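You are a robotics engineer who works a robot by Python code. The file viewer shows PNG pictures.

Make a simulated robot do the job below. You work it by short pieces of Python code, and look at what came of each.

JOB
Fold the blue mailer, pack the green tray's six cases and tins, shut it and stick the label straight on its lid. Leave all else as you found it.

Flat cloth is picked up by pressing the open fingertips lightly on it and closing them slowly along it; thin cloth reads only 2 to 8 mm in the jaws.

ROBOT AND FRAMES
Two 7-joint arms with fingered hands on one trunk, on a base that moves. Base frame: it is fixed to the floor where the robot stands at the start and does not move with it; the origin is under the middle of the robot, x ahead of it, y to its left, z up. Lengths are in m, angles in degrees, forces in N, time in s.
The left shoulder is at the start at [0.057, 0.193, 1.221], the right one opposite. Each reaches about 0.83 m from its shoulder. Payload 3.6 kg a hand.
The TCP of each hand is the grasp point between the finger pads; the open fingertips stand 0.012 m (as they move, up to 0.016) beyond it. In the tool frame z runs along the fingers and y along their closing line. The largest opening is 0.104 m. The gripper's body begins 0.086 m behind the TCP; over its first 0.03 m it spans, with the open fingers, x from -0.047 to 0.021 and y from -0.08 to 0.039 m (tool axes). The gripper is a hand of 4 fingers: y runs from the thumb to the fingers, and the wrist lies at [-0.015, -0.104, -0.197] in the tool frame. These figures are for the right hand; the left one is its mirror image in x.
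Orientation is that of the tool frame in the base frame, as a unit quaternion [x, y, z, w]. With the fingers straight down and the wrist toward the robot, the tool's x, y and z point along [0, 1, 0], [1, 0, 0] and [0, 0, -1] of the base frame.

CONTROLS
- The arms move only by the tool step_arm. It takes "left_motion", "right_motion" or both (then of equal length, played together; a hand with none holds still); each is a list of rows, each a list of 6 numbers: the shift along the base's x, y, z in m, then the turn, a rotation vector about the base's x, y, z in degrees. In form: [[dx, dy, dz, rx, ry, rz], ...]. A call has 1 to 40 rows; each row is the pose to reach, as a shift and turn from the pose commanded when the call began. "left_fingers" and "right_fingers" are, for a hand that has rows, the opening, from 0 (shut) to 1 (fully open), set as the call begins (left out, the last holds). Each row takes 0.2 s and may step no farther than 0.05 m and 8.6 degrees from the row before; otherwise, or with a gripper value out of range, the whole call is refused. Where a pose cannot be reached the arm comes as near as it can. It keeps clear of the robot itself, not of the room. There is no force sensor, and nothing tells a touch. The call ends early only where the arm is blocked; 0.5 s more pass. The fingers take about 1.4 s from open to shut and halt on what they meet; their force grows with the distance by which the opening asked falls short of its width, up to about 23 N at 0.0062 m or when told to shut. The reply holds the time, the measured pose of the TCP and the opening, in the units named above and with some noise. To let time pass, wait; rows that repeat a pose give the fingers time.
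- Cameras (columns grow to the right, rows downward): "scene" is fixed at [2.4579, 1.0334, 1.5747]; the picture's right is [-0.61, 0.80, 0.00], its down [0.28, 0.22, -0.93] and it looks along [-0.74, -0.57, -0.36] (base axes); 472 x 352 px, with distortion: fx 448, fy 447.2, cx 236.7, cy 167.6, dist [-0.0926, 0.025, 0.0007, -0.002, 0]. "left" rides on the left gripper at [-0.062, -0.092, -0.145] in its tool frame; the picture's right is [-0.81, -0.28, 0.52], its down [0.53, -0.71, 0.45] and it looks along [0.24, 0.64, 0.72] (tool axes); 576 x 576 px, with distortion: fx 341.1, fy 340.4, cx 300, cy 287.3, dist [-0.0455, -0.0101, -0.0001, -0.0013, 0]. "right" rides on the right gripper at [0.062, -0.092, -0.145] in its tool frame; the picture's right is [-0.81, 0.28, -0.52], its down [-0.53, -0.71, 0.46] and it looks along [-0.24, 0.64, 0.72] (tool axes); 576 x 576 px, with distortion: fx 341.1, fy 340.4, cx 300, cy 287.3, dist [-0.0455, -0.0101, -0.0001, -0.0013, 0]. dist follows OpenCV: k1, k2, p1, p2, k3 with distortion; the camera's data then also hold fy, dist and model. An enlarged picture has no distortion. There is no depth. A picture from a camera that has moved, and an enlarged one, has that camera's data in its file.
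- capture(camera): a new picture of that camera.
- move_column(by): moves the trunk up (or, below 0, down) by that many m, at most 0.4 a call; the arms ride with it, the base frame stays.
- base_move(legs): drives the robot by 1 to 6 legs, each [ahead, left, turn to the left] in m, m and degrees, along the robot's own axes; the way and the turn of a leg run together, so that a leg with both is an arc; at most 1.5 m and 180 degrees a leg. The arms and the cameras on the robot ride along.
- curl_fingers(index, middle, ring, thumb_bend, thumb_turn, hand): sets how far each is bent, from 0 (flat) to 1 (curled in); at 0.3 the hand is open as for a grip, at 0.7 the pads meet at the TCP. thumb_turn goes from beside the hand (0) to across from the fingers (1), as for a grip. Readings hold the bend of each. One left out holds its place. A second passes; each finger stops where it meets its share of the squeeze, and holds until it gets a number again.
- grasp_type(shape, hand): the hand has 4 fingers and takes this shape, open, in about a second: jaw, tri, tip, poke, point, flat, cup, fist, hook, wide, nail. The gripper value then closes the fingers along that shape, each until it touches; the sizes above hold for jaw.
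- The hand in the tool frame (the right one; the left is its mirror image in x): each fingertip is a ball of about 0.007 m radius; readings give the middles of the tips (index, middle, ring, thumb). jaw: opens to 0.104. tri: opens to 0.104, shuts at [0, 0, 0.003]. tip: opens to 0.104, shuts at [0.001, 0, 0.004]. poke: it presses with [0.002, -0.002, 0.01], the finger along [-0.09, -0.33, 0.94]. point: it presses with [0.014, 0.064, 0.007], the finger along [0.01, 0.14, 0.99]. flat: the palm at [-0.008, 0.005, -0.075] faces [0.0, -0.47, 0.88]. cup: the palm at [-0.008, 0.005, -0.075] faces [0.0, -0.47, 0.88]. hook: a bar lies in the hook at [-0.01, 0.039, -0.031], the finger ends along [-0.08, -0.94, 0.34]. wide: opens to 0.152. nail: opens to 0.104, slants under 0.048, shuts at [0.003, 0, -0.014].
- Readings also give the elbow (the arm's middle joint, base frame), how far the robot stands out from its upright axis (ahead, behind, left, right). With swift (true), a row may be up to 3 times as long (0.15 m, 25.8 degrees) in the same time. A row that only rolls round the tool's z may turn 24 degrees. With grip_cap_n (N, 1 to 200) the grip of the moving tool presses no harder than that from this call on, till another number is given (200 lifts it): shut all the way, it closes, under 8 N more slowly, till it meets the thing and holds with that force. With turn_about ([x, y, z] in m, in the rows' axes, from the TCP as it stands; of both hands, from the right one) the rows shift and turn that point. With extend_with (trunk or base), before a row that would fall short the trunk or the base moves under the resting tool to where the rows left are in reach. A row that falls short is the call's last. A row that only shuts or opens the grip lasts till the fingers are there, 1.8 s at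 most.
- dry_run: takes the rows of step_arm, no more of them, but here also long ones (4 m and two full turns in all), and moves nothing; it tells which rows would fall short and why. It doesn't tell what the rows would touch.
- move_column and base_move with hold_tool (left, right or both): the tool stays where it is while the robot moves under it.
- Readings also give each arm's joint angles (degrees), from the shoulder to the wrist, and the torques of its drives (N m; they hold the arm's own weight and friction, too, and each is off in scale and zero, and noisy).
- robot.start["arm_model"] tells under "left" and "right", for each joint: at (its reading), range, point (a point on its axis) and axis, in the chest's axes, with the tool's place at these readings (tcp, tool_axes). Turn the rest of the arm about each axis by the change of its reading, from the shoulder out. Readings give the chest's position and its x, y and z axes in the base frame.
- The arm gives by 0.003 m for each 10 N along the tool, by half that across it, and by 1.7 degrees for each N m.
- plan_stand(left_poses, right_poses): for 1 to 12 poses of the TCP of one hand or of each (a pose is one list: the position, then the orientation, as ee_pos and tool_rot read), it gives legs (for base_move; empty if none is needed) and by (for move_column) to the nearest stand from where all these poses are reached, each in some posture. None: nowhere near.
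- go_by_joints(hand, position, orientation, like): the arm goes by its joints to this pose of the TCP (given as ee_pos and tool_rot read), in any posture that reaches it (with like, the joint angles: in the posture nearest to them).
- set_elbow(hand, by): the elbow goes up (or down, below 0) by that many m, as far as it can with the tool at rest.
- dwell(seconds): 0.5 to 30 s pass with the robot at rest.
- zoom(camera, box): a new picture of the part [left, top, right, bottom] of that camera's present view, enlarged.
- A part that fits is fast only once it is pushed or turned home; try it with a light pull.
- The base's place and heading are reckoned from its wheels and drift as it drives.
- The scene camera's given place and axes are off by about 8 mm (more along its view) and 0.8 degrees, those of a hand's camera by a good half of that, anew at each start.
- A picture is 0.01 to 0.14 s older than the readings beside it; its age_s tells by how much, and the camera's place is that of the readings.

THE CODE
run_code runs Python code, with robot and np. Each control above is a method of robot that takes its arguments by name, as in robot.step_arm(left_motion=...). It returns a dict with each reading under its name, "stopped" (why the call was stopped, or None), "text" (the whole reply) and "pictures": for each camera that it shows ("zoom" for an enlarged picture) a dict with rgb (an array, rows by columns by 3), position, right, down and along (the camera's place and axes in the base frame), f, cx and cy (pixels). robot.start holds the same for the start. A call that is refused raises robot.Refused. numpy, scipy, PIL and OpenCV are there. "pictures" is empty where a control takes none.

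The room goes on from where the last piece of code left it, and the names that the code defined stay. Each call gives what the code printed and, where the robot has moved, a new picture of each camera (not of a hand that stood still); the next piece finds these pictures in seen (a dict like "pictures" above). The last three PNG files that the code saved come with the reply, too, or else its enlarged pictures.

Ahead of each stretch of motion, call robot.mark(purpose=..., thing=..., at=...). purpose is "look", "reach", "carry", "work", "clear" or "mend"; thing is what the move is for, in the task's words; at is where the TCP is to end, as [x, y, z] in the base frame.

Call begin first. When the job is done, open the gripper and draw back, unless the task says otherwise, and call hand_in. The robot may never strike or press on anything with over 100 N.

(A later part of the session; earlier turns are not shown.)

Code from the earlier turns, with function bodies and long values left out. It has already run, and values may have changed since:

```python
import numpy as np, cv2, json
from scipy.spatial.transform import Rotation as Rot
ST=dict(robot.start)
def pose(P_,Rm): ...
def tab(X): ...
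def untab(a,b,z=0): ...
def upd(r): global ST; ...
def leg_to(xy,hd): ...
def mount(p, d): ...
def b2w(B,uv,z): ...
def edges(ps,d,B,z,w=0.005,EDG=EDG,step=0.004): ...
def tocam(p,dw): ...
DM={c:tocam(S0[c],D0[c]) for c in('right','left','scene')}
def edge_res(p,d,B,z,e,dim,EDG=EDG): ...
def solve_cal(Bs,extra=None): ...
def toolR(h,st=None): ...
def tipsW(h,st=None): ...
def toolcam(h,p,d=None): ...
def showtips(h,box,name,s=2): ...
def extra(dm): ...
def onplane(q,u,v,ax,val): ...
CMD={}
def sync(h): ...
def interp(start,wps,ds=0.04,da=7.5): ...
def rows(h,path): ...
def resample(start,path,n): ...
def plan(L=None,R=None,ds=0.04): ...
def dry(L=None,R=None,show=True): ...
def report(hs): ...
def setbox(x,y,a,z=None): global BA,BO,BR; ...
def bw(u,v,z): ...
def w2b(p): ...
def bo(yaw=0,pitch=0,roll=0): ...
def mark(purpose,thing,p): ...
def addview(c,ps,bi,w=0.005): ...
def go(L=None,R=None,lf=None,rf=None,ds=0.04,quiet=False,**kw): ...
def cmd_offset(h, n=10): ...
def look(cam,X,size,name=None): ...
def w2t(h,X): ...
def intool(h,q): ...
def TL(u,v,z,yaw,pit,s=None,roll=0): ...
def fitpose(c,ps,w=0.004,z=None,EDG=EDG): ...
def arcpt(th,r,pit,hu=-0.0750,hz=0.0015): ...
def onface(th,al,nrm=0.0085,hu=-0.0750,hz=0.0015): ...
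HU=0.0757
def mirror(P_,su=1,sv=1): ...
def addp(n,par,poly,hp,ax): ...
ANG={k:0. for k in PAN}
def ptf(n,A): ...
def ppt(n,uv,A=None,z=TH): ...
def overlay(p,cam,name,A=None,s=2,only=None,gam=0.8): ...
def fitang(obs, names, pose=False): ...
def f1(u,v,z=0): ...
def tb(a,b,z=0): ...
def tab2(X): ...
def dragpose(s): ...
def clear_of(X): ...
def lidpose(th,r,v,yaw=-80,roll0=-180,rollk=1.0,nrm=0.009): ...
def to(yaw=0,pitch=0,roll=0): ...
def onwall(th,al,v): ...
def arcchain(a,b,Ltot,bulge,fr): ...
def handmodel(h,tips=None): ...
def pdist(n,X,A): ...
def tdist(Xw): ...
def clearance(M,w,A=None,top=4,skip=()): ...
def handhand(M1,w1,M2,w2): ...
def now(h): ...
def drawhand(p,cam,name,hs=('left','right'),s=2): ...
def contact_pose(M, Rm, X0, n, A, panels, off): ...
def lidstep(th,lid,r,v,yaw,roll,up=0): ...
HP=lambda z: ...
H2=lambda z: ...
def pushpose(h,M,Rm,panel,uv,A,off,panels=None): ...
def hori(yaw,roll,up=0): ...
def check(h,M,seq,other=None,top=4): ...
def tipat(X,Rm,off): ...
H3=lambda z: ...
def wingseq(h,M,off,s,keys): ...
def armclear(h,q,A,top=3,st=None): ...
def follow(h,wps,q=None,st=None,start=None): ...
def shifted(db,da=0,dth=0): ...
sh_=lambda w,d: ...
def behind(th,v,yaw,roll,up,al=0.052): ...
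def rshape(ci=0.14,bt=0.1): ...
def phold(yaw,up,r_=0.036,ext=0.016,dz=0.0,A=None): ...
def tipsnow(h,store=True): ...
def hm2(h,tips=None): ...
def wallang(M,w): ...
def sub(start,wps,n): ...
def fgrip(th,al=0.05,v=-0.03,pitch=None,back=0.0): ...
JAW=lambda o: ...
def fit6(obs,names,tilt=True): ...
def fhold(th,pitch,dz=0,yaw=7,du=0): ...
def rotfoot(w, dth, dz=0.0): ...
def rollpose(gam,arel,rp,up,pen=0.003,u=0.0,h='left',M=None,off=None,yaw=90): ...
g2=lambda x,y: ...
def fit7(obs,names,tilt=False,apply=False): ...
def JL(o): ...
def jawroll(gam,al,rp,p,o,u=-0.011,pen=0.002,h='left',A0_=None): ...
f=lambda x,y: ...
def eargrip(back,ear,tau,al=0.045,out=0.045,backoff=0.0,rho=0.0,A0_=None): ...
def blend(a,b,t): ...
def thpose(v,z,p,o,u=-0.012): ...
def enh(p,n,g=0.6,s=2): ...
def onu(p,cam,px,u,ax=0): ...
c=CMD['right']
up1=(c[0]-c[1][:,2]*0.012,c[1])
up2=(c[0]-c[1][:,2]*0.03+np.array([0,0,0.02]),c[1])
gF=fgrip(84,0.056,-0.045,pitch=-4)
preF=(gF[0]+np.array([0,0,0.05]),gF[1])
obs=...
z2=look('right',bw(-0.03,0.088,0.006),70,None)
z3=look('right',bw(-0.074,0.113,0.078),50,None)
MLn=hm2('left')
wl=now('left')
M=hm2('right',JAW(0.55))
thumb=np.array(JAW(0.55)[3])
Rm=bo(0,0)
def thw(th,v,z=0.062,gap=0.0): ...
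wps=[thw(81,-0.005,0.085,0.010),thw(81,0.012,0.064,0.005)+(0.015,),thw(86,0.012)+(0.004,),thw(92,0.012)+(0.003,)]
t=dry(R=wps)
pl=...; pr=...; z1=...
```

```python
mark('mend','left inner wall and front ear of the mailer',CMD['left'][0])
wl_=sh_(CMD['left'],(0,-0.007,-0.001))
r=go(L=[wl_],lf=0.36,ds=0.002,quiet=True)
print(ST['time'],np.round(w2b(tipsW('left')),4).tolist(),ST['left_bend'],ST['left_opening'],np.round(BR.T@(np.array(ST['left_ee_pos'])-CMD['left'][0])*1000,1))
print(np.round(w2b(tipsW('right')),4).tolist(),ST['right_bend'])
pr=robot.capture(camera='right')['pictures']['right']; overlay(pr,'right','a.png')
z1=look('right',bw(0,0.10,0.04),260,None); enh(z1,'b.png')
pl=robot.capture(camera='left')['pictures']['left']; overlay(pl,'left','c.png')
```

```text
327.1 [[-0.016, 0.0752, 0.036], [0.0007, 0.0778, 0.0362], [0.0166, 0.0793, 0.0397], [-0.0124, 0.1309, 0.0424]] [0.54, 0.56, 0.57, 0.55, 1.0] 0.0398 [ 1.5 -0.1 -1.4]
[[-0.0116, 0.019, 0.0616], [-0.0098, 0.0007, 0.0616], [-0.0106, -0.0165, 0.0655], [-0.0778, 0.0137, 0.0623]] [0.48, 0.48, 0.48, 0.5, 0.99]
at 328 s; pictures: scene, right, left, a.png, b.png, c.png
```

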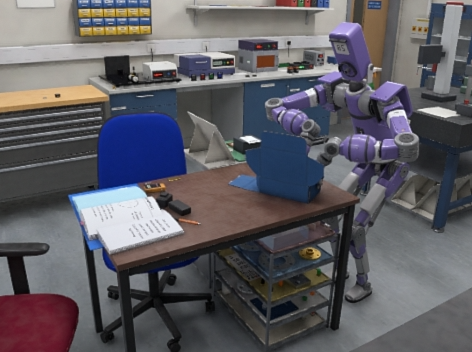

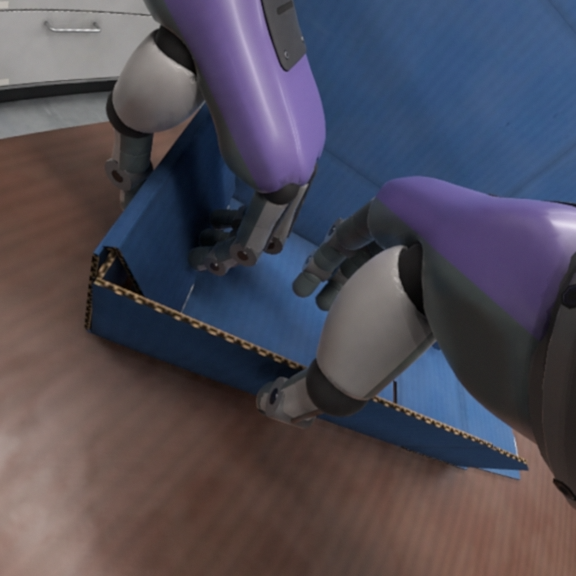

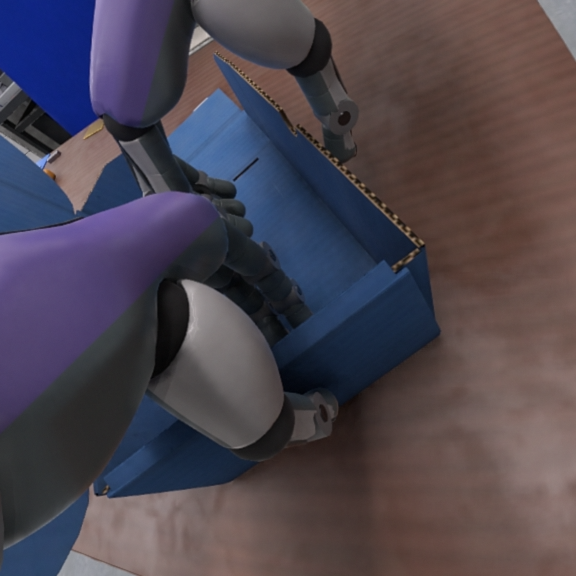

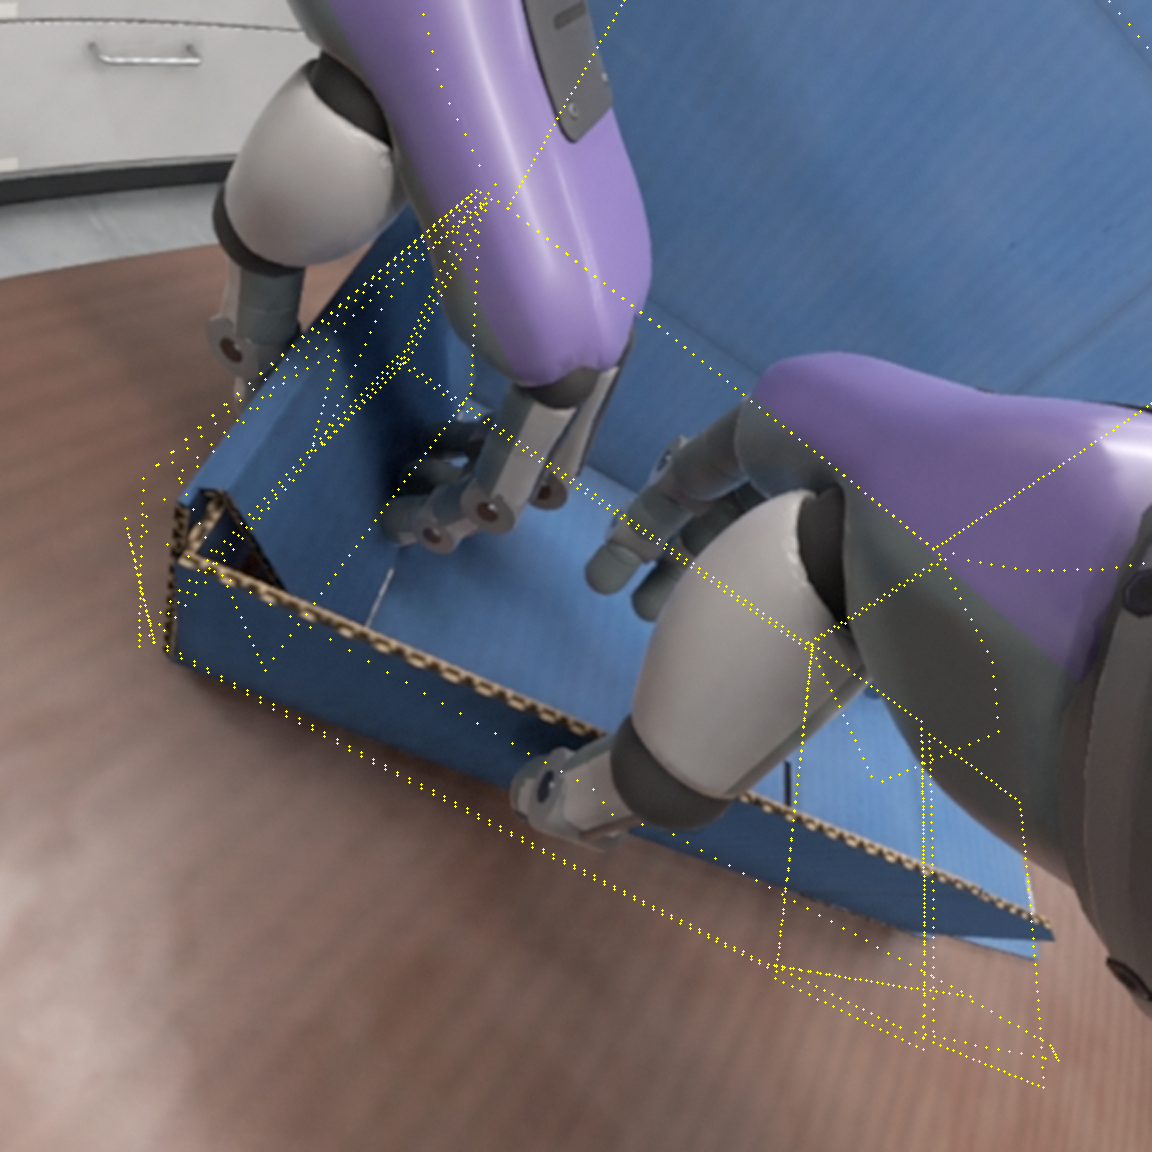

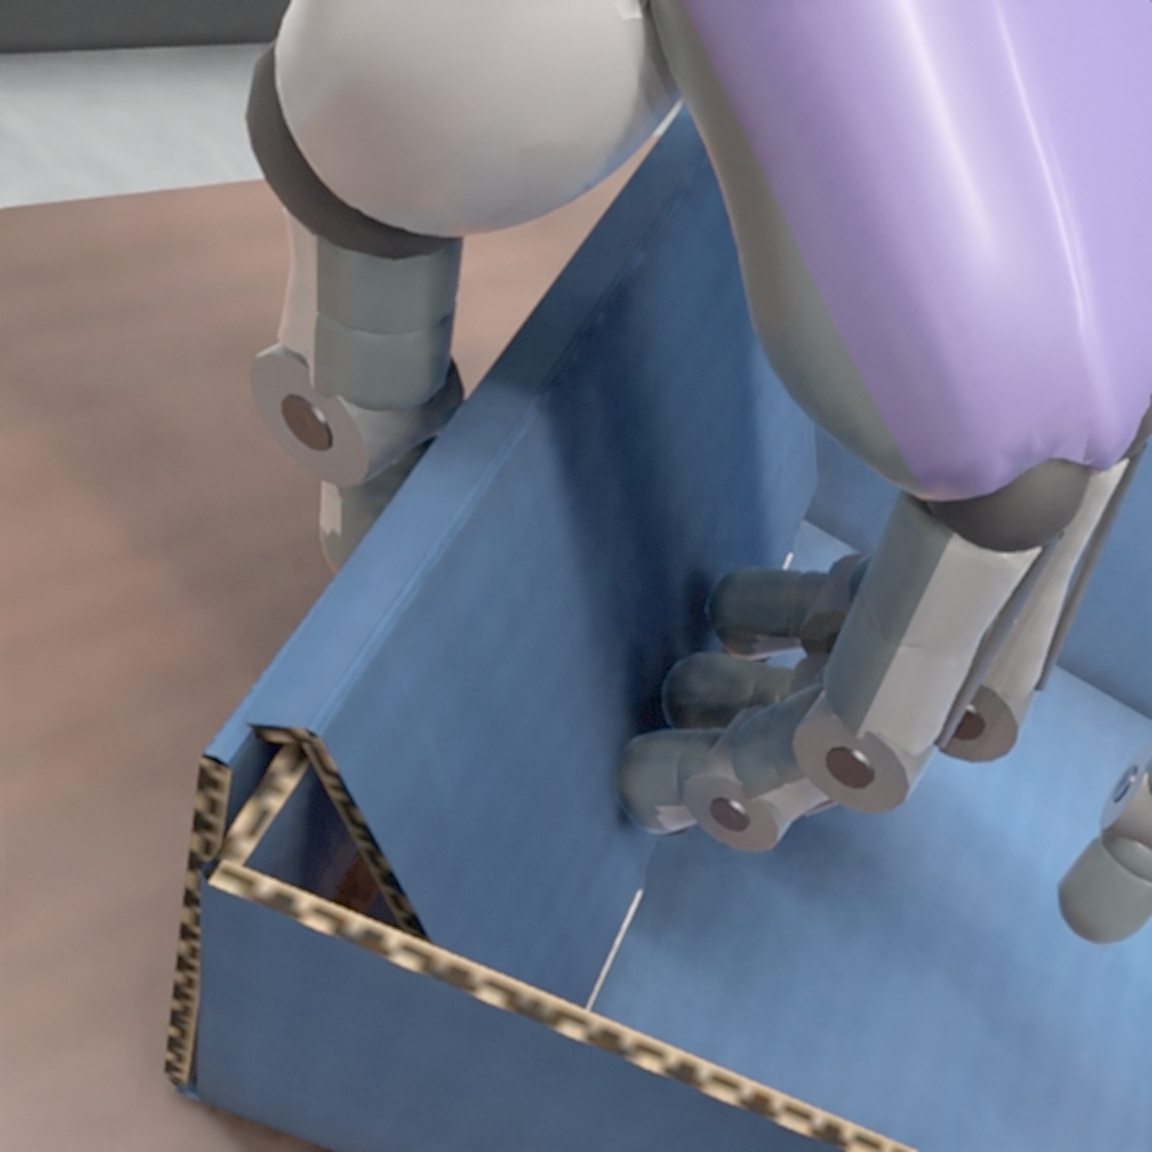

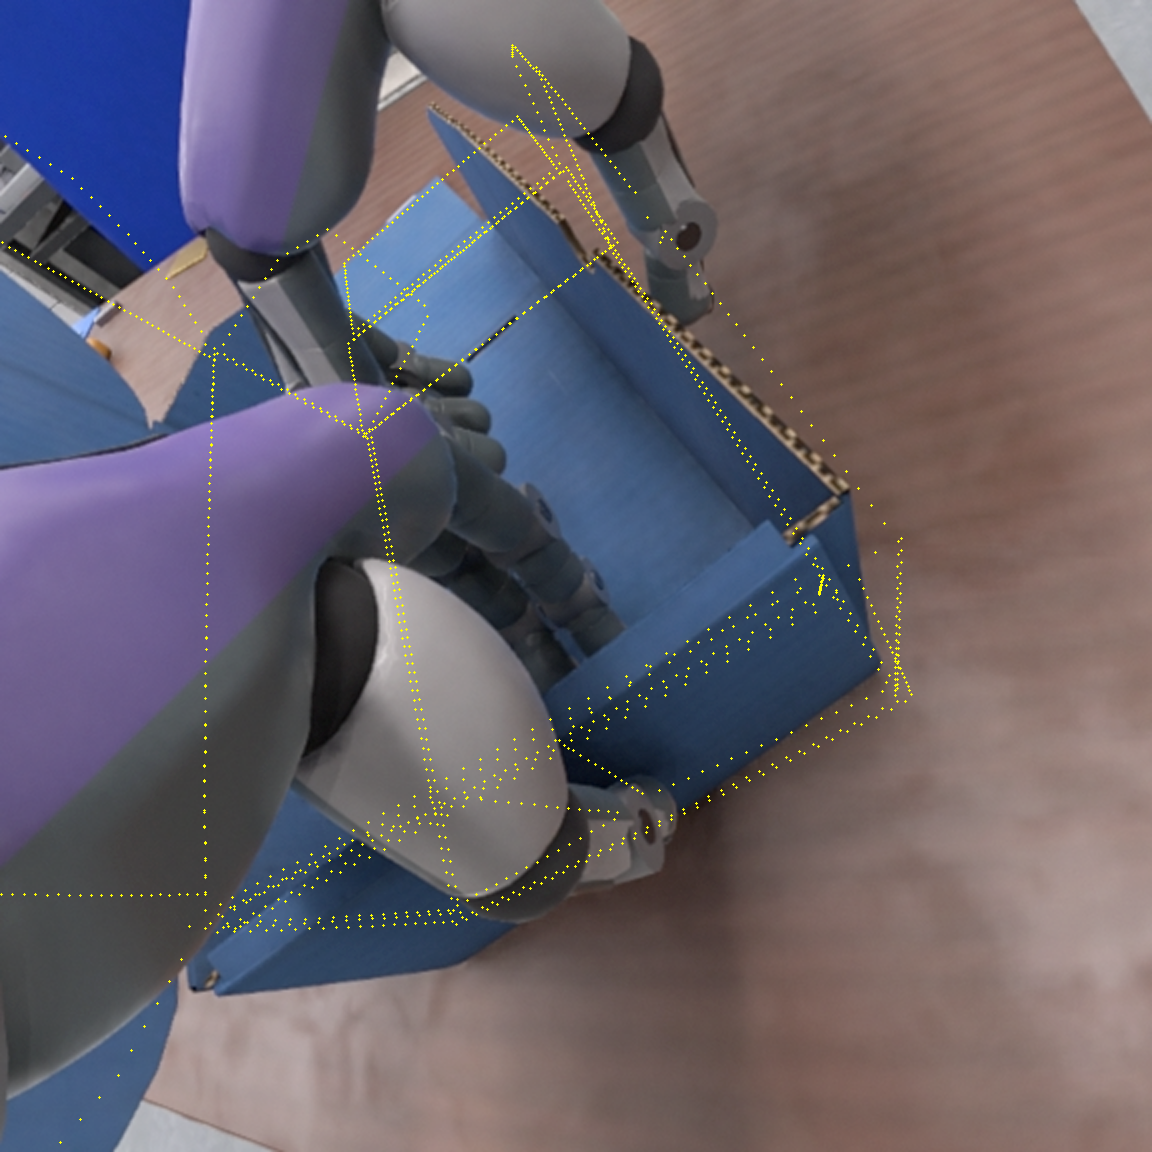

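```python
obs=[(pr,'right','efR',(-0.14,-0.1878),f(1046,920)),(pr,'right','iwR',(-0.0712,-0.2857),f(1038,958)),(pr,'right','front',(-0.1577,0.1153),f(184,556)),(pr,'right','front',(-0.0757,0.1153),f(174,660)),(pr,'right','owL',(-0.078,0.2005),f(182,506)),(z1,'right','iwL',(-0.0735,0.2068),f(305,742)),(z1,'right','iwL',(-0.029,0.2887,0.0),f(640,890)),(z1,'right','iwL',(0.052,0.2887,0.0),f(791,554)),
(pl,'left','owL',(-0.078,0.2005),f(816,539)),(pl,'left','owL',(-0.078,0.1183),f(878,662)),(pl,'left','owL',(0.078,0.2005),f(219,990)),(pl,'left','owL',(0.078,0.1183),f(452,963)),(pl,'left','front',(-0.1577,0.1153),f(849,490)),(pl,'left','efR',(-0.14,-0.1878),f(432,106)),(pl,'left','base',(-0.0406,-0.112,0.003),f(494,338)),(pl,'left','back',(0.157,-0.1153),f(155,423)),(pl,'left','back',(0.157,0.1153),f(193,988))]
fit7(obs,['owL','front','back','stL','iwL'],apply=True)
print(np.round(w2b(tipsW('left')),4).tolist()); print(np.round(w2b(tipsW('right')),4).tolist())
z2=look('right',bw(-0.06,0.11,0.055),100,None); enh(z2,'a.png',0.45)
z3=look('left',bw(-0.075,0.115,0.08),80,None); enh(z3,'b.png')
z4=look('left',bw(0.075,0.115,0.08),80,None); enh(z4,'c.png')
```

```text
{'owL': 88.4, 'front': 82.2, 'back': 80.6, 'stL': 74.4, 'iwL': 80.5} pose [17.2  0.8  8.3] res [8, 7, 1, 1, 5, -1, 8, 0, 4, -1, 2, -6, 0, 2, -1, 2, 6, 0, 5, 1, 2, 2, 5, -1, 2, 0, 0, 4, 1, 0, 1, 0, 2, 2]
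table [0.2364 0.4222 0.    ] 31.5
[[-0.0221, 0.0784, 0.036], [-0.0052, 0.0785, 0.0362], [0.0107, 0.0778, 0.0397], [-0.0105, 0.133, 0.0424]]
[[-0.0258, 0.0222, 0.0616], [-0.0267, 0.0038, 0.0616], [-0.03, -0.0131, 0.0655], [-0.0921, 0.0265, 0.0623]]
at 328 s; pictures: a.png, b.png, c.png
```

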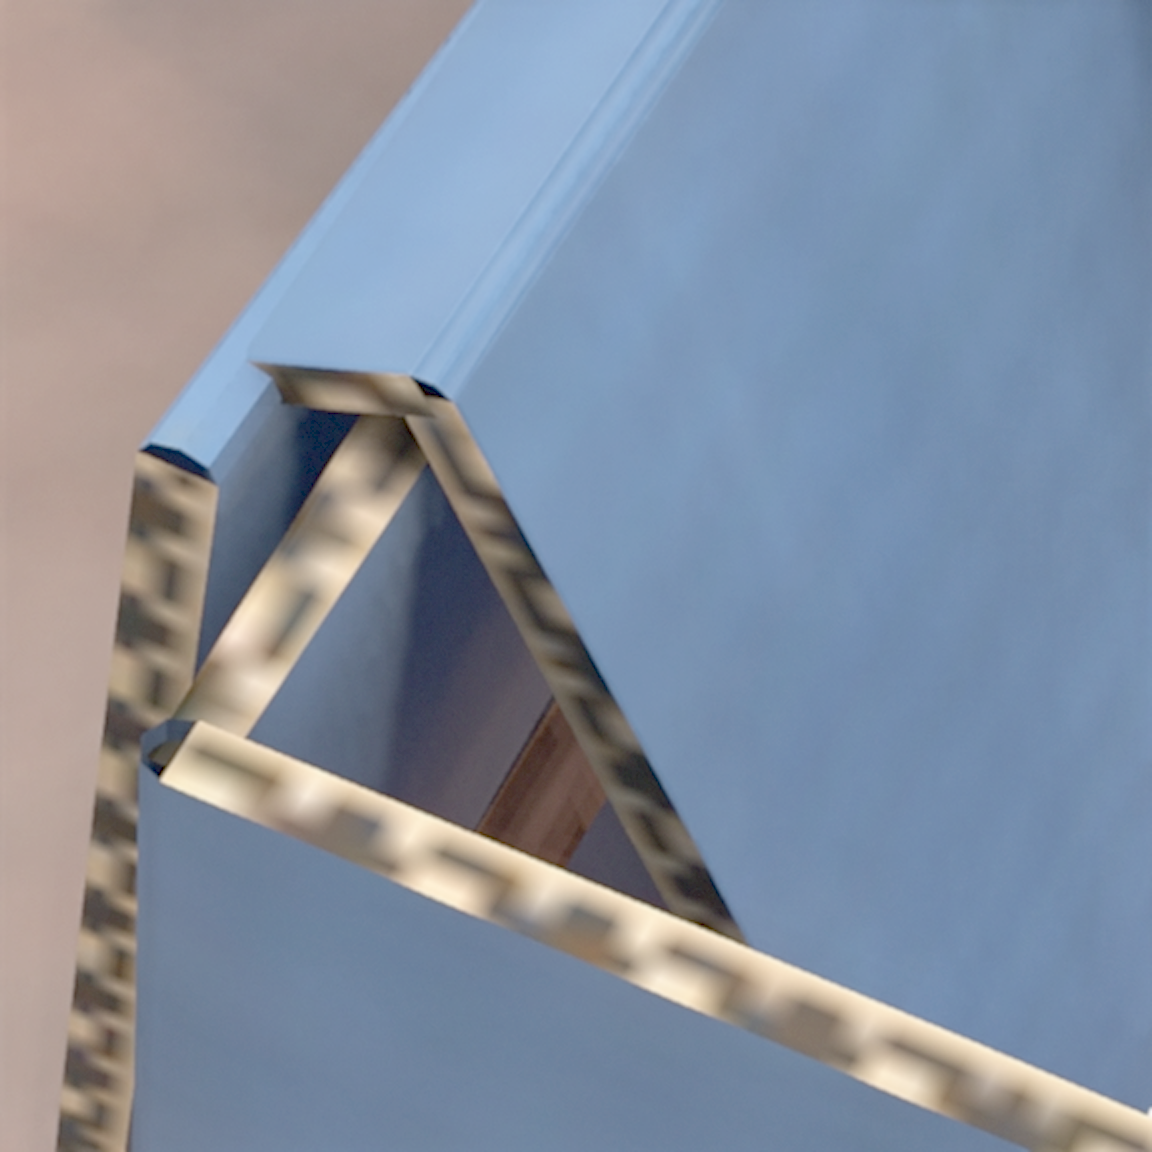

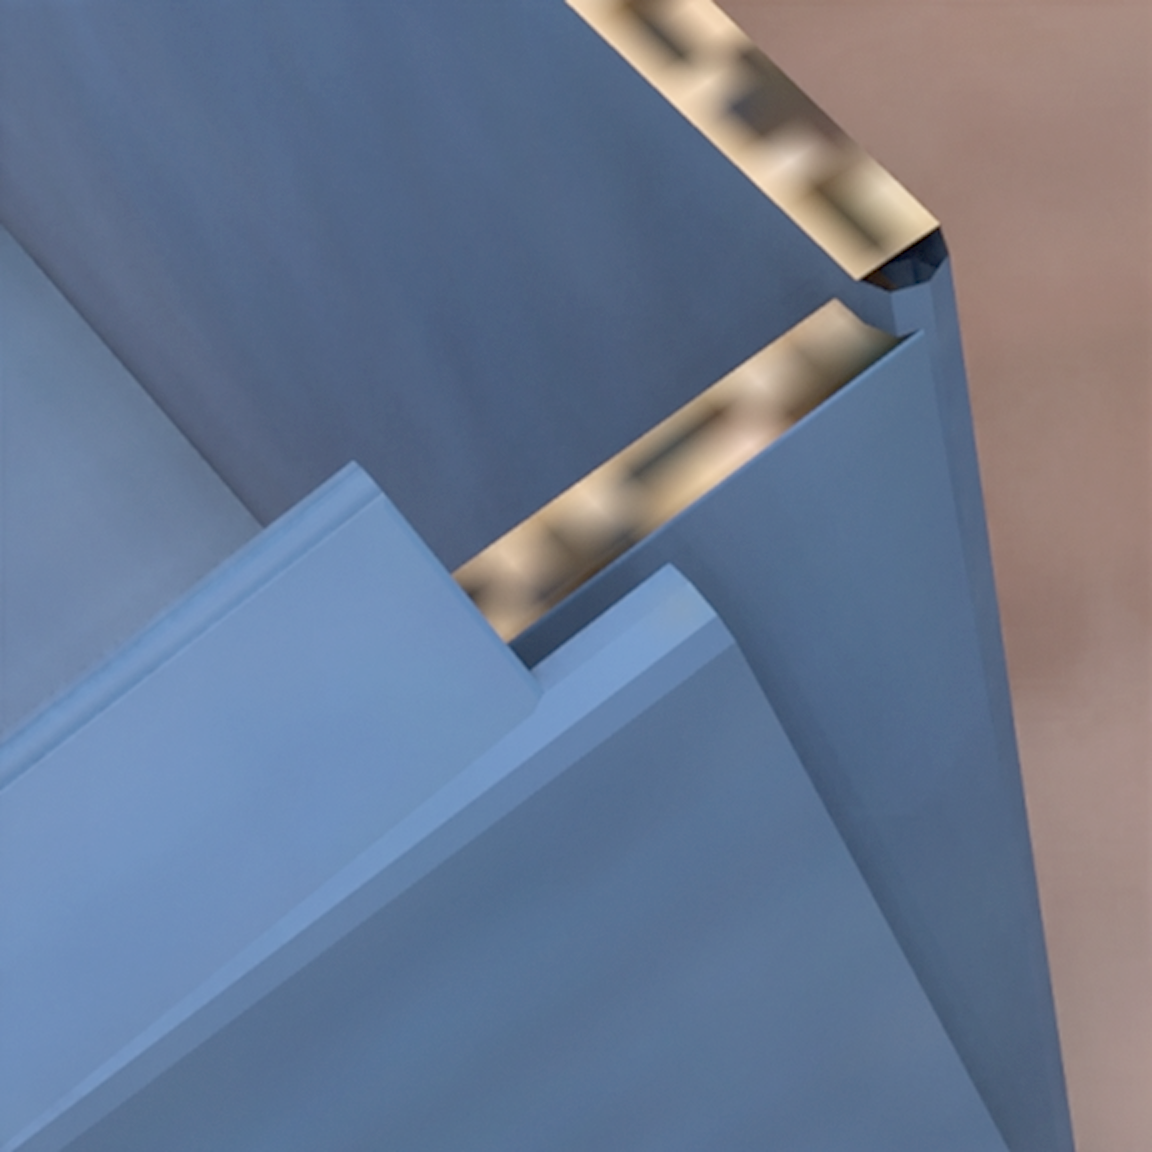

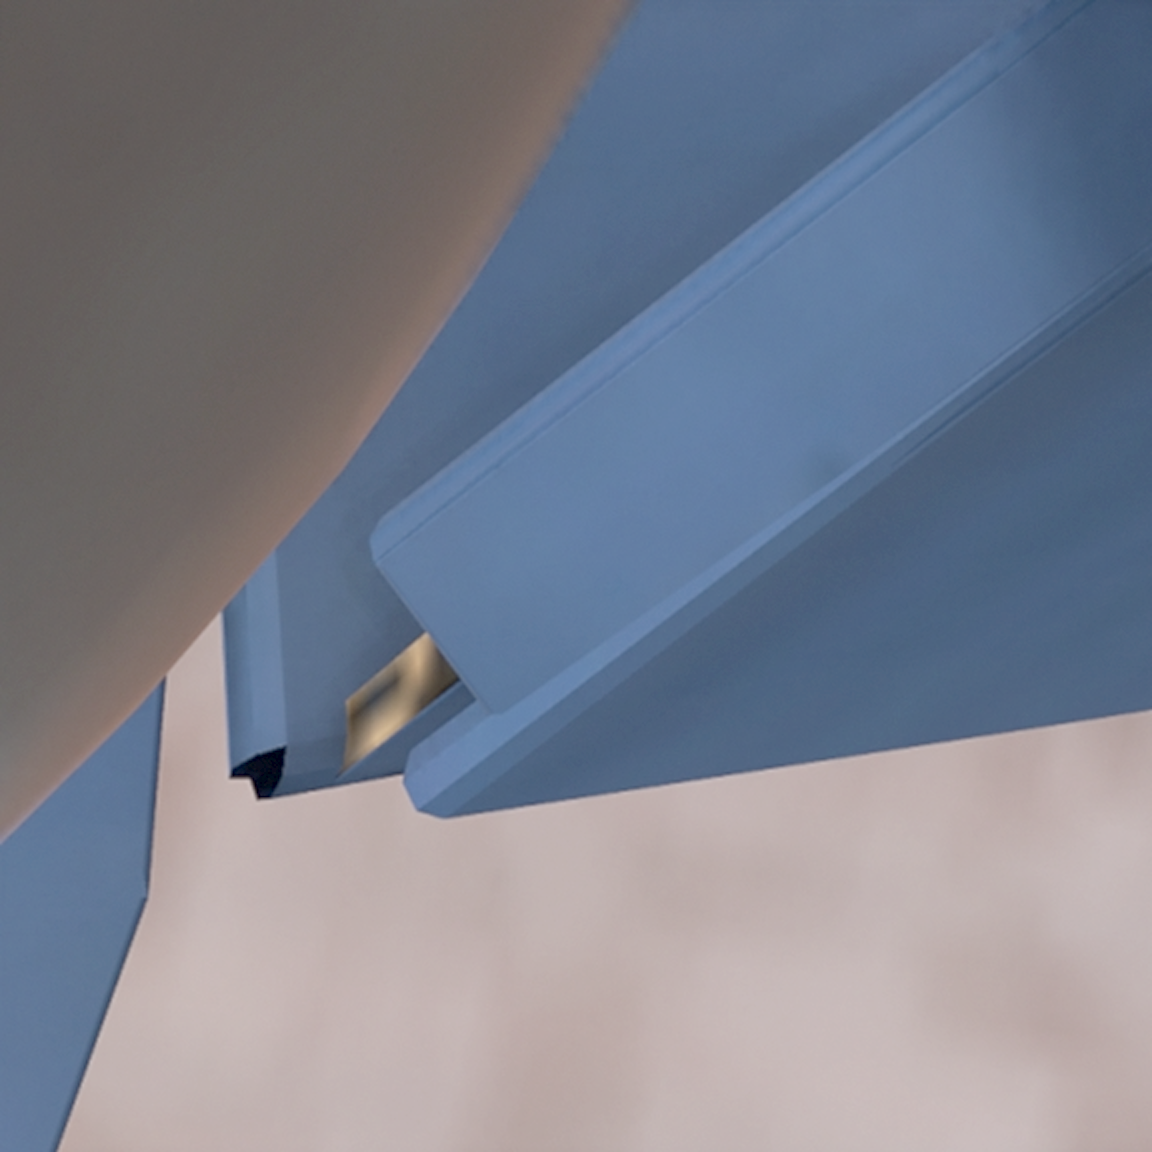

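```python
w=thpose(0.1295,0.029,15,0.36,u=-0.011)
M=hm2('left',JL(0.36)); print(np.round(w2b(w[0]+JL(0.36)@w[1].T),4).tolist(),clearance(M,w,ANG,4),handhand(M,w,hm2('right'),now('right')))
w2=thpose(0.1265,0.030,11,0.12,u=-0.011)
t=dry(L=[w,w2])
if t.startswith('every'):
    mark('work','left inner wall of the mailer',w2[0])
    go(L=[w],ds=0.005,quiet=True)
    print(ST['time'],np.round(w2b(tipsW('left')),4).tolist(),ST['left_bend'],ST['left_opening'],np.round(BR.T@(np.array(ST['left_ee_pos'])-CMD['left'][0])*1000,1))
    r=go(L=[w2],lf=0.0,ds=0.002,quiet=True)
    print(ST['time'],np.round(w2b(tipsW('left')),4).tolist(),ST['left_bend'],ST['left_opening'],np.round(BR.T@(np.array(ST['left_ee_pos'])-CMD['left'][0])*1000,1))
    pr=robot.capture(camera='right')['pictures']['right']; overlay(pr,'right','a.png')
    z1=look('right',bw(0,0.10,0.04),260,None); enh(z1,'b.png')
    pl=robot.capture(camera='left')['pictures']['left']; overlay(pl,'left','c.png')
```

```text
[[-0.017, 0.0787, 0.0421], [-0.0, 0.0786, 0.0416], [0.017, 0.0787, 0.0457], [-0.011, 0.1295, 0.029]] [(1.9, 'owL', 'thumbT'), (3.9, 'iwL', 'middleT'), (6.5, 'efL', 'thumbT'), (14.6, 'ebL', 'thumbT')] (28, 'index5', 'index7')
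every row is in reach
328.6 [[-0.0145, 0.0796, 0.0421], [0.0015, 0.0802, 0.0422], [0.0172, 0.0831, 0.0443], [-0.0093, 0.1304, 0.0295]] [0.56, 0.57, 0.59, 0.57, 1.0] 0.0348 [1.7 0.6 0.8]
329.9 [[-0.0171, 0.0932, 0.0365], [0.0001, 0.0941, 0.0363], [0.0162, 0.0952, 0.0395], [-0.0121, 0.1284, 0.0304]] [0.62, 0.62, 0.63, 0.61, 1.0] 0.0229 [ 0.1 -0.5 -0.3]
at 330 s; pictures: scene, left, a.png, b.png, c.png
```

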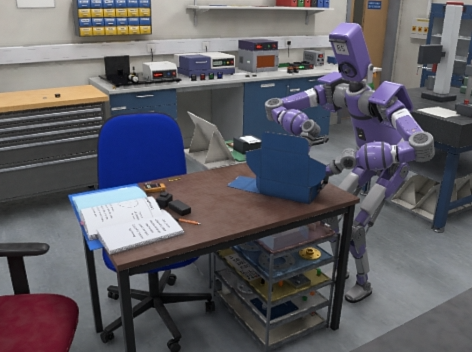

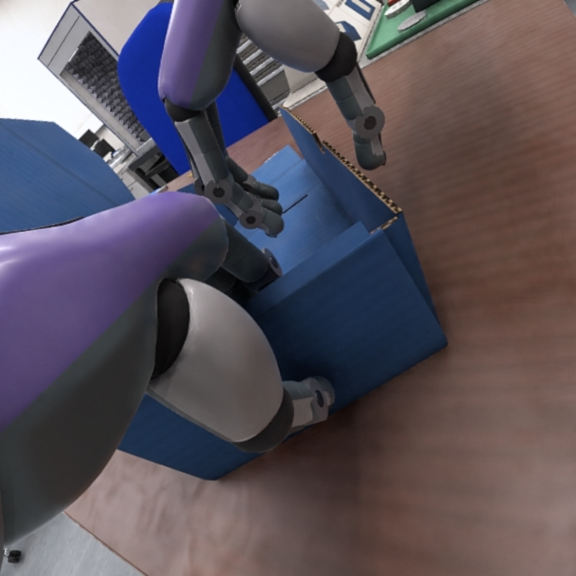

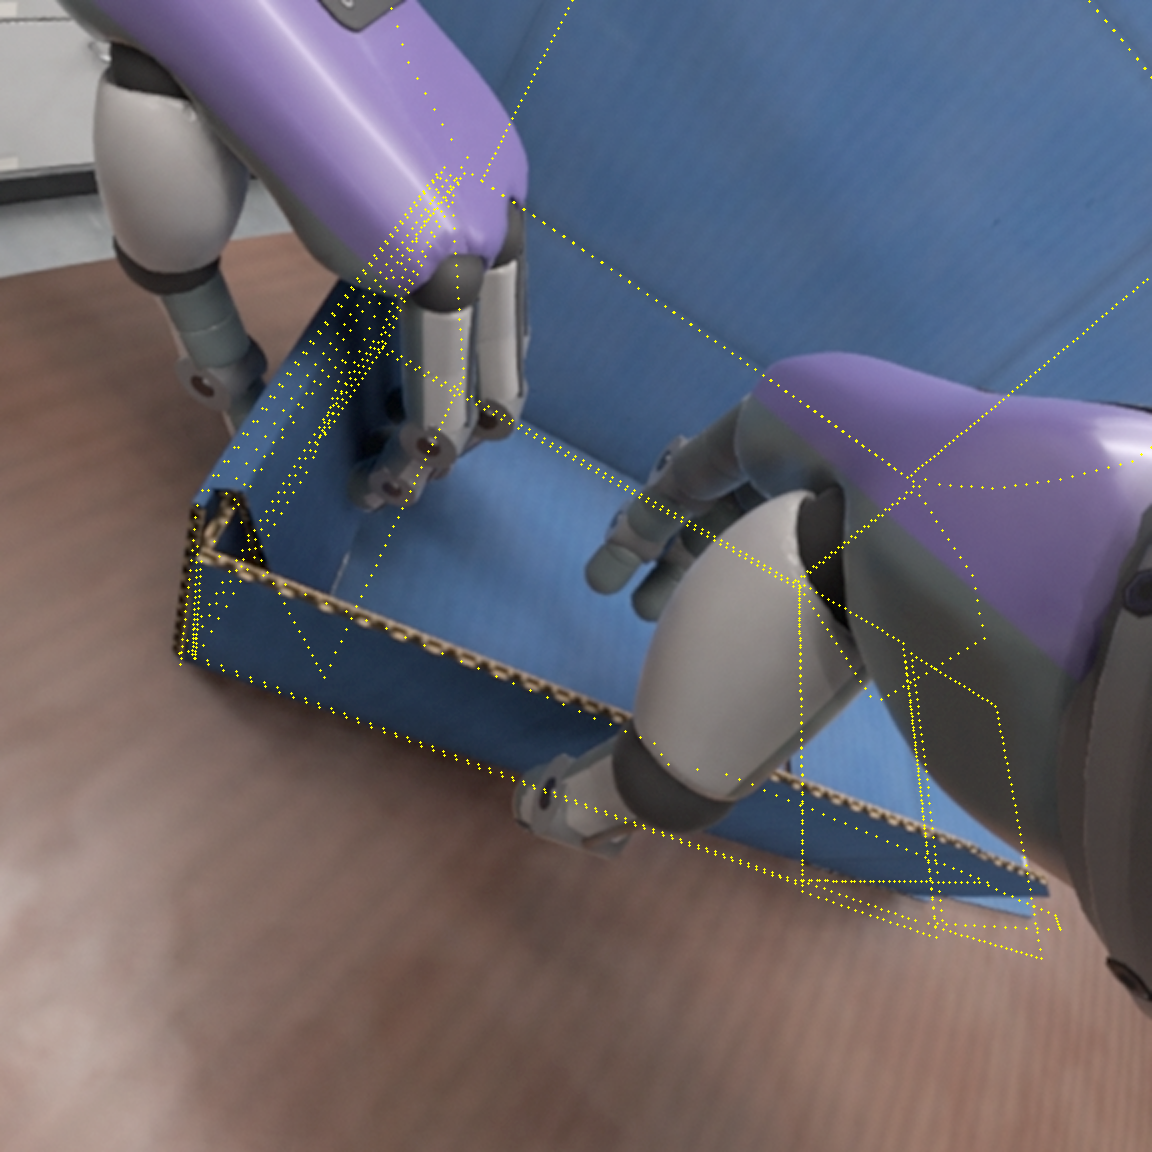

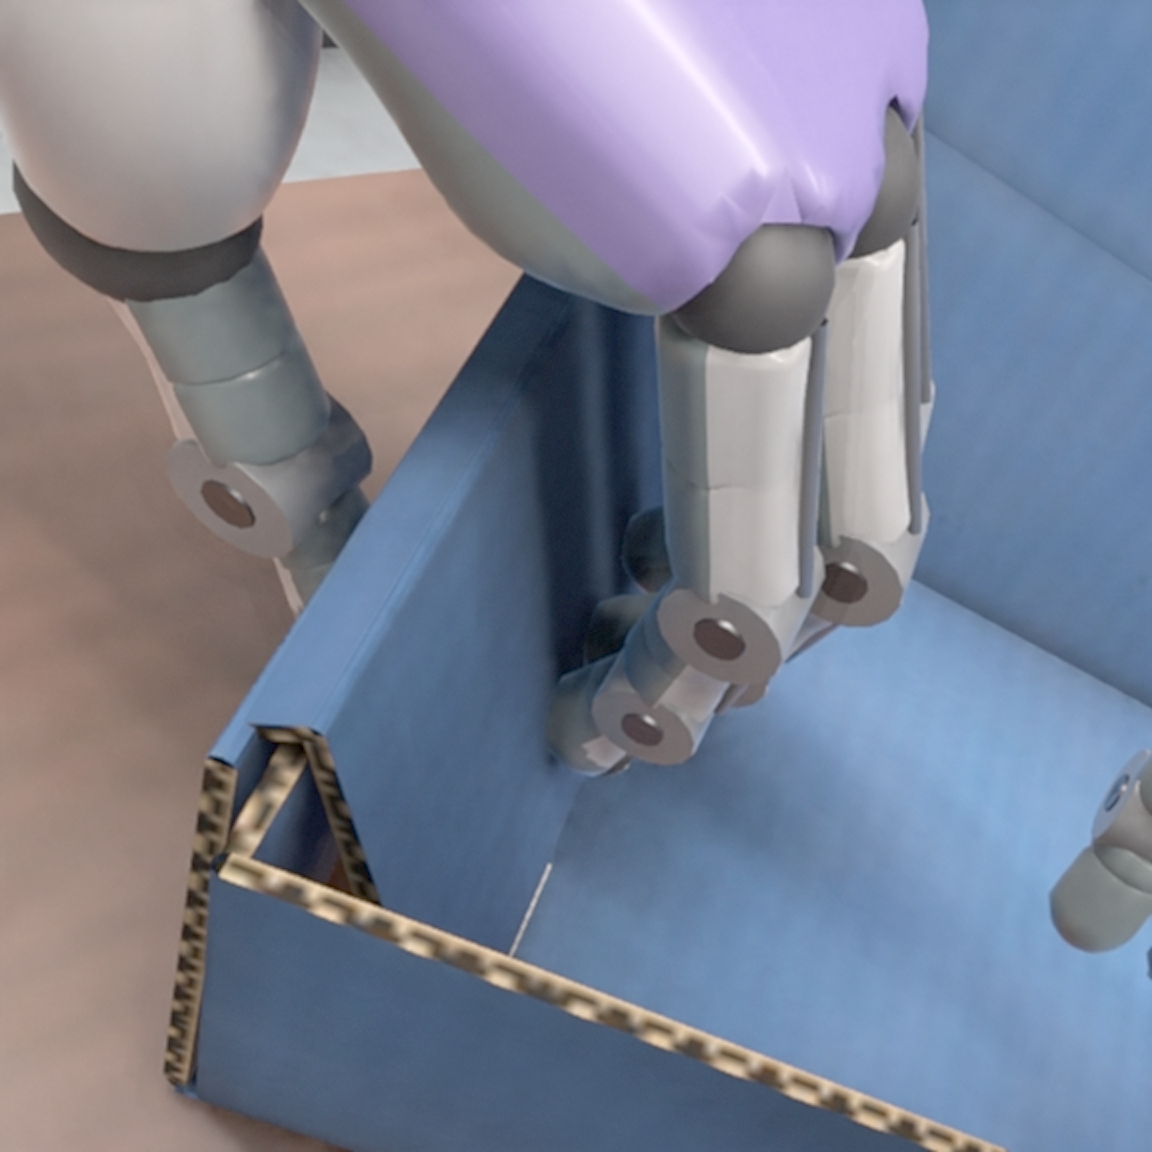

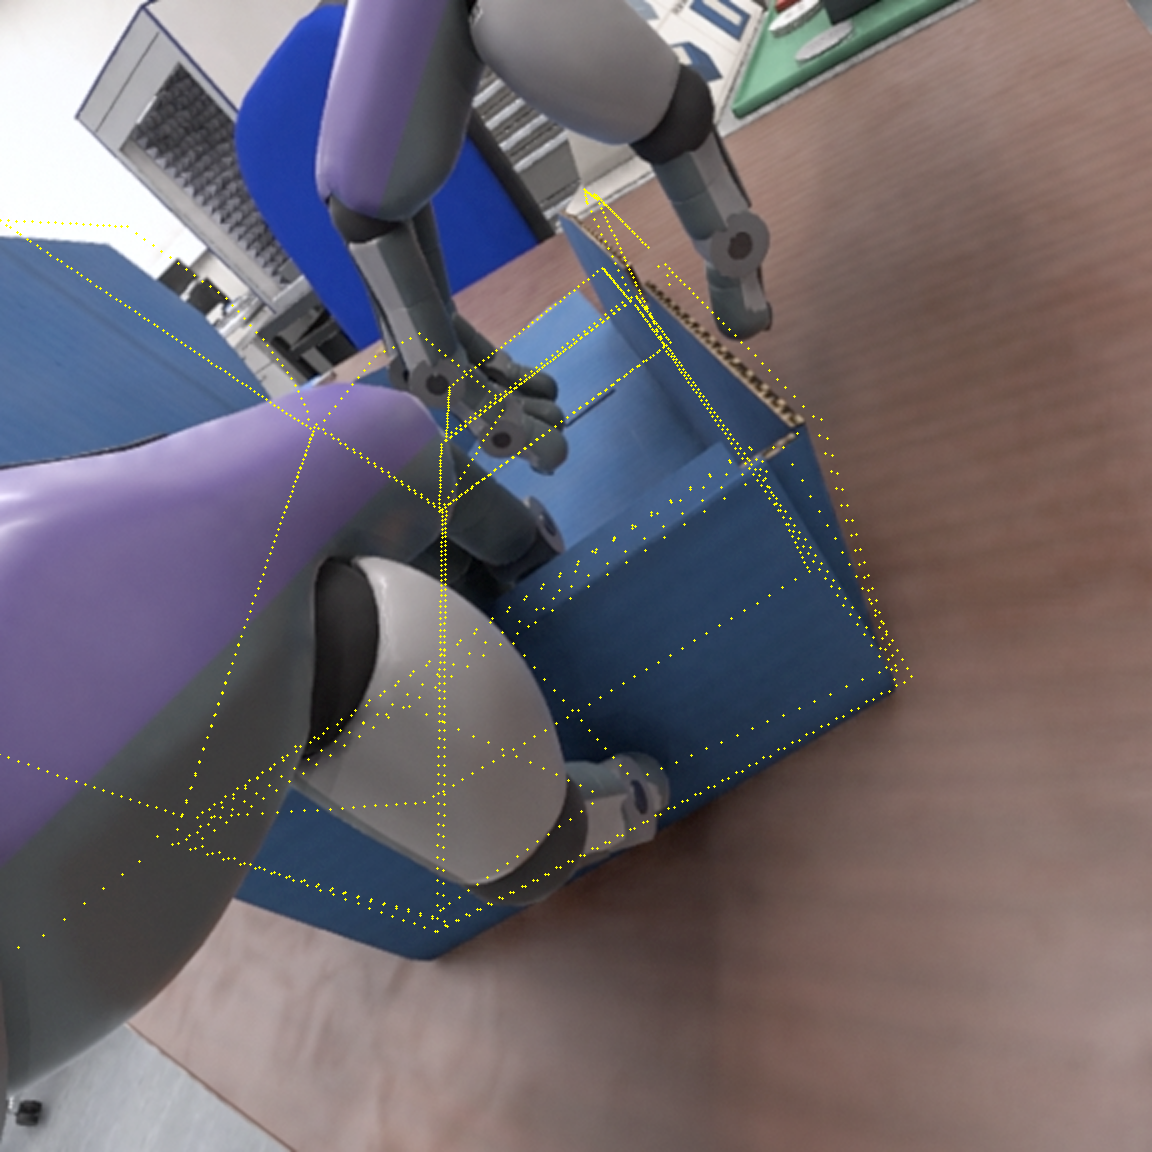

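```python
obs=[(pr,'right','efR',(-0.14,-0.1878),f(1040,878)),(pr,'right','iwR',(-0.0712,-0.2857),f(1033,916)),(pr,'right','front',(-0.1577,0.1153),f(199,552)),(pr,'right','front',(-0.0757,0.1153),f(184,658)),(pr,'right','owL',(-0.078,0.2005),f(198,508)),(z1,'right','iwL',(-0.0735,0.2068),f(310,740)),(z1,'right','iwL',(-0.029,0.2887,0.0),f(549,864)),
(pl,'left','owL',(-0.078,0.2005),f(765,461)),(pl,'left','owL',(-0.078,0.1183),f(892,686)),(pl,'left','owL',(0.078,0.1183),f(430,957)),(pl,'left','front',(-0.1577,0.1153),f(805,424)),(pl,'left','efR',(-0.14,-0.1878),f(561,216)),(pl,'left','base',(-0.0406,-0.112,0.003),f(591,408)),(pl,'left','dfR',(0.275,-0.1794),f(106,243))]
fit7(obs,['owL','front','back','stL','iwL'],apply=True)
print(np.round(w2b(tipsW('left')),4).tolist())
MLn=hm2('left'); wl=now('left'); T0_=np.array(JAW(0)); M=hm2('right',T0_)
res=[]
for yaw in (-20,0,20,40,60):
  for pitch in (0,10,20,30):
    for roll in (-20,-10,0,10,20):
      for u in (-0.065,-0.055):
        Rm=bo(yaw,pitch,roll); Tw=T0_@Rm.T; k=int(np.argmin(Tw[:,2]))
        w=tipat(bw(u,0.1165,0.095),Rm,T0_[k]); hh=handhand(M,w,MLn,wl)
        res.append((hh[0],yaw,pitch,roll,u,k,hh[1:],round(float(np.degrees(np.arccos(-Rm[2,2]))))))
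res.sort(key=lambda a:-(min(a[0],14)-0.3*a[7]))
for a in res[:25]: print(a)
```

```text
{'owL': 88.7, 'front': 82.1, 'back': 83.0, 'stL': 108.3, 'iwL': 54.5} pose [8.3 3.9 2.8] res [6, 4, -1, -2, 2, -5, 5, -4, 0, -7, 0, -1, 0, 3, 4, -1, 7, 0, -1, 4, 1, -2, 2, 4, 1, 0, 0, 0]
table [0.2415 0.4299 0.    ] 34.3
[[-0.021, 0.0904, 0.0365], [-0.0038, 0.0905, 0.0363], [0.0123, 0.0908, 0.0395], [-0.0143, 0.1253, 0.0304]]
(-2, 0, 10, 10, -0.065, 1, ('middle5', 'palm'), 14)
(2, 0, 20, 20, -0.065, 2, ('middle5', 'palm'), 28)
(-3, -20, 10, 10, -0.065, 1, ('index5', 'palm'), 14)
(1, 20, 20, 20, -0.065, 2, ('ring5', 'palm'), 28)
(-1, 60, 10, 20, -0.065, 2, ('ring3', 'palm'), 22)
(0, -20, 20, 20, -0.065, 2, ('index5', 'palm'), 28)
(0, 60, 20, 20, -0.065, 2, ('ring4', 'palm'), 28)
(-6, -20, 0, -10, -0.065, 0, ('index4', 'palm'), 10)
(-9, 60, 0, 0, -0.065, 1, ('ring4', 'palm'), 0)
(-1, 40, 20, 20, -0.065, 2, ('ring4', 'palm'), 28)
(-3, 0, 10, -20, -0.065, 0, ('middle5', 'palm'), 22)
(-3, 20, 10, -20, -0.065, 0, ('ring6', 'palm'), 22)
(-1, -20, 30, 0, -0.065, 3, ('index6', 'palm'), 30)
(-10, 0, 0, 0, -0.065, 1, ('middle4', 'palm'), 0)
(-1, -20, 30, 10, -0.065, 3, ('index6', 'palm'), 31)
(-4, -20, 10, 20, -0.065, 2, ('index5', 'palm'), 22)
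(-4, 0, 10, 20, -0.065, 2, ('middle4', 'palm'), 22)
(-4, 20, 10, 20, -0.065, 2, ('ring4', 'palm'), 22)
(0, -20, 30, 20, -0.065, 3, ('index6', 'palm'), 36)
(-8, -20, 0, 10, -0.065, 1, ('index4', 'palm'), 10)
(-8, 0, 0, -10, -0.065, 0, ('middle4', 'palm'), 10)
(-11, 20, 0, 0, -0.065, 1, ('ring5', 'palm'), 0)
(-5, -20, 10, -20, -0.065, 0, ('index4', 'palm'), 22)
(-12, -20, 0, 0, -0.065, 1, ('index4', 'palm'), 0)
(-6, -20, 20, 0, -0.065, 3, ('index6', 'palm'), 20)
at 330 s; pictures: none, as the robot has not moved
```

```python
ANG.update(stL=58,iwL=105)
PT=np.array([0.014,0.063,0.0])   # middle of the index tip in 'point'
c=CMD['right']
upR=(bw(-0.075,0.012,0.125),c[1])
for yaw in (0,15,30,45):
    Rm=bo(yaw,3); w=tipat(bw(-0.056,0.1165,0.096),Rm,PT); wa=tipat(bw(-0.06,0.105,0.125),Rm,PT)
    o=follow('right',[upR,wa,w]); print(yaw,np.round(o[-1][0]),round(o[-1][1],1),np.round(w2b(w[0]),3),dry(R=[upR,wa,w],show=False)[:150])
print(np.round(w2b(c[0]),3),np.round(Rot.from_matrix(bo(0,0).T@c[1]).as_rotvec(degrees=True),1))
```

```text
0 [106.  19. -98. 133.  31. -85.  83.] 0.0 [-0.119  0.102  0.093] every row is in reach
15 [107.  27. -97. 132.  36. -68.  65.] 0.0 [-0.113  0.087  0.093] every row is in reach
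30 [110.  32. -97. 126.  48. -53.  42.] 0.0 [-0.103  0.073  0.093] every row is in reach
45 [112.  33. -97. 118.  69. -44.  12.] 0.0 [-0.091  0.062  0.093] every row is in reach
[-0.068  0.02   0.065] [ 0.   0.  11.1]
at 330 s; pictures: scene
```

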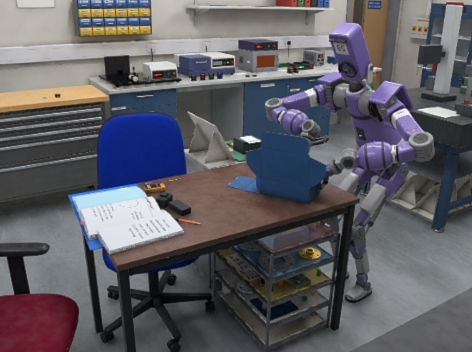

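```python
Rm=bo(-2,3); wP=tipat(bw(-0.056,0.1165,0.096),Rm,PT)
mark('reach','top of the left side wall of the mailer',wP[0])
wps=[(sh_(c,(-0.004,0,0.036))[0],c[1],0.02),(bw(-0.105,0.035,0.125),blend(c[1],Rm,0.6))]
go(R=wps,quiet=True)
r=upd(robot.grasp_type(shape='point',hand='right'))
report(['right','left'])
pr=robot.capture(camera='right')['pictures']['right']; overlay(pr,'right','a.png')
pl=robot.capture(camera='left')['pictures']['left']; overlay(pl,'left','b.png')
ps=look('scene',bw(-0.05,0.1,0.1),90,'c.png')
```

```text
right t 332.8 box [-0.105   0.034   0.1238] err mm [ 0.  -1.  -1.2] deg [ 0.1 -0.1 -0.3] open 0.0 bend [0.25, 0.97, 0.97, 0.0, 0.31]
   q [110.0, 29.4, -92.4, 133.2, 39.0, -82.4, 78.9] tau [14.18, -0.06, 6.52, 1.39, -0.85, 0.19, 0.03]
   tips [[0.0138, 0.0675, -0.003], [-0.0096, -0.0071, -0.0524], [-0.0251, -0.0103, -0.0591], [0.0257, 0.0383, -0.0253]]
left t 332.8 box [-0.0157  0.1108  0.0366] err mm [-1.7  0.8  0.9] deg [-0.1 -0.   0. ] open 0.0233 bend [0.62, 0.62, 0.63, 0.62, 1.0]
   q [82.0, 68.2, -77.1, 118.2, -101.5, 28.6, 163.2] tau [8.29, 5.18, 6.0, 1.99, 0.13, -0.65, 0.0]
   tips [[-0.0057, 0.0185, 0.0032], [0.011, 0.0184, 0.0027], [0.0268, 0.0169, 0.0], [-0.0012, -0.0164, 0.0019]]
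at 333 s; pictures: scene, right, a.png, b.png, c.png
```

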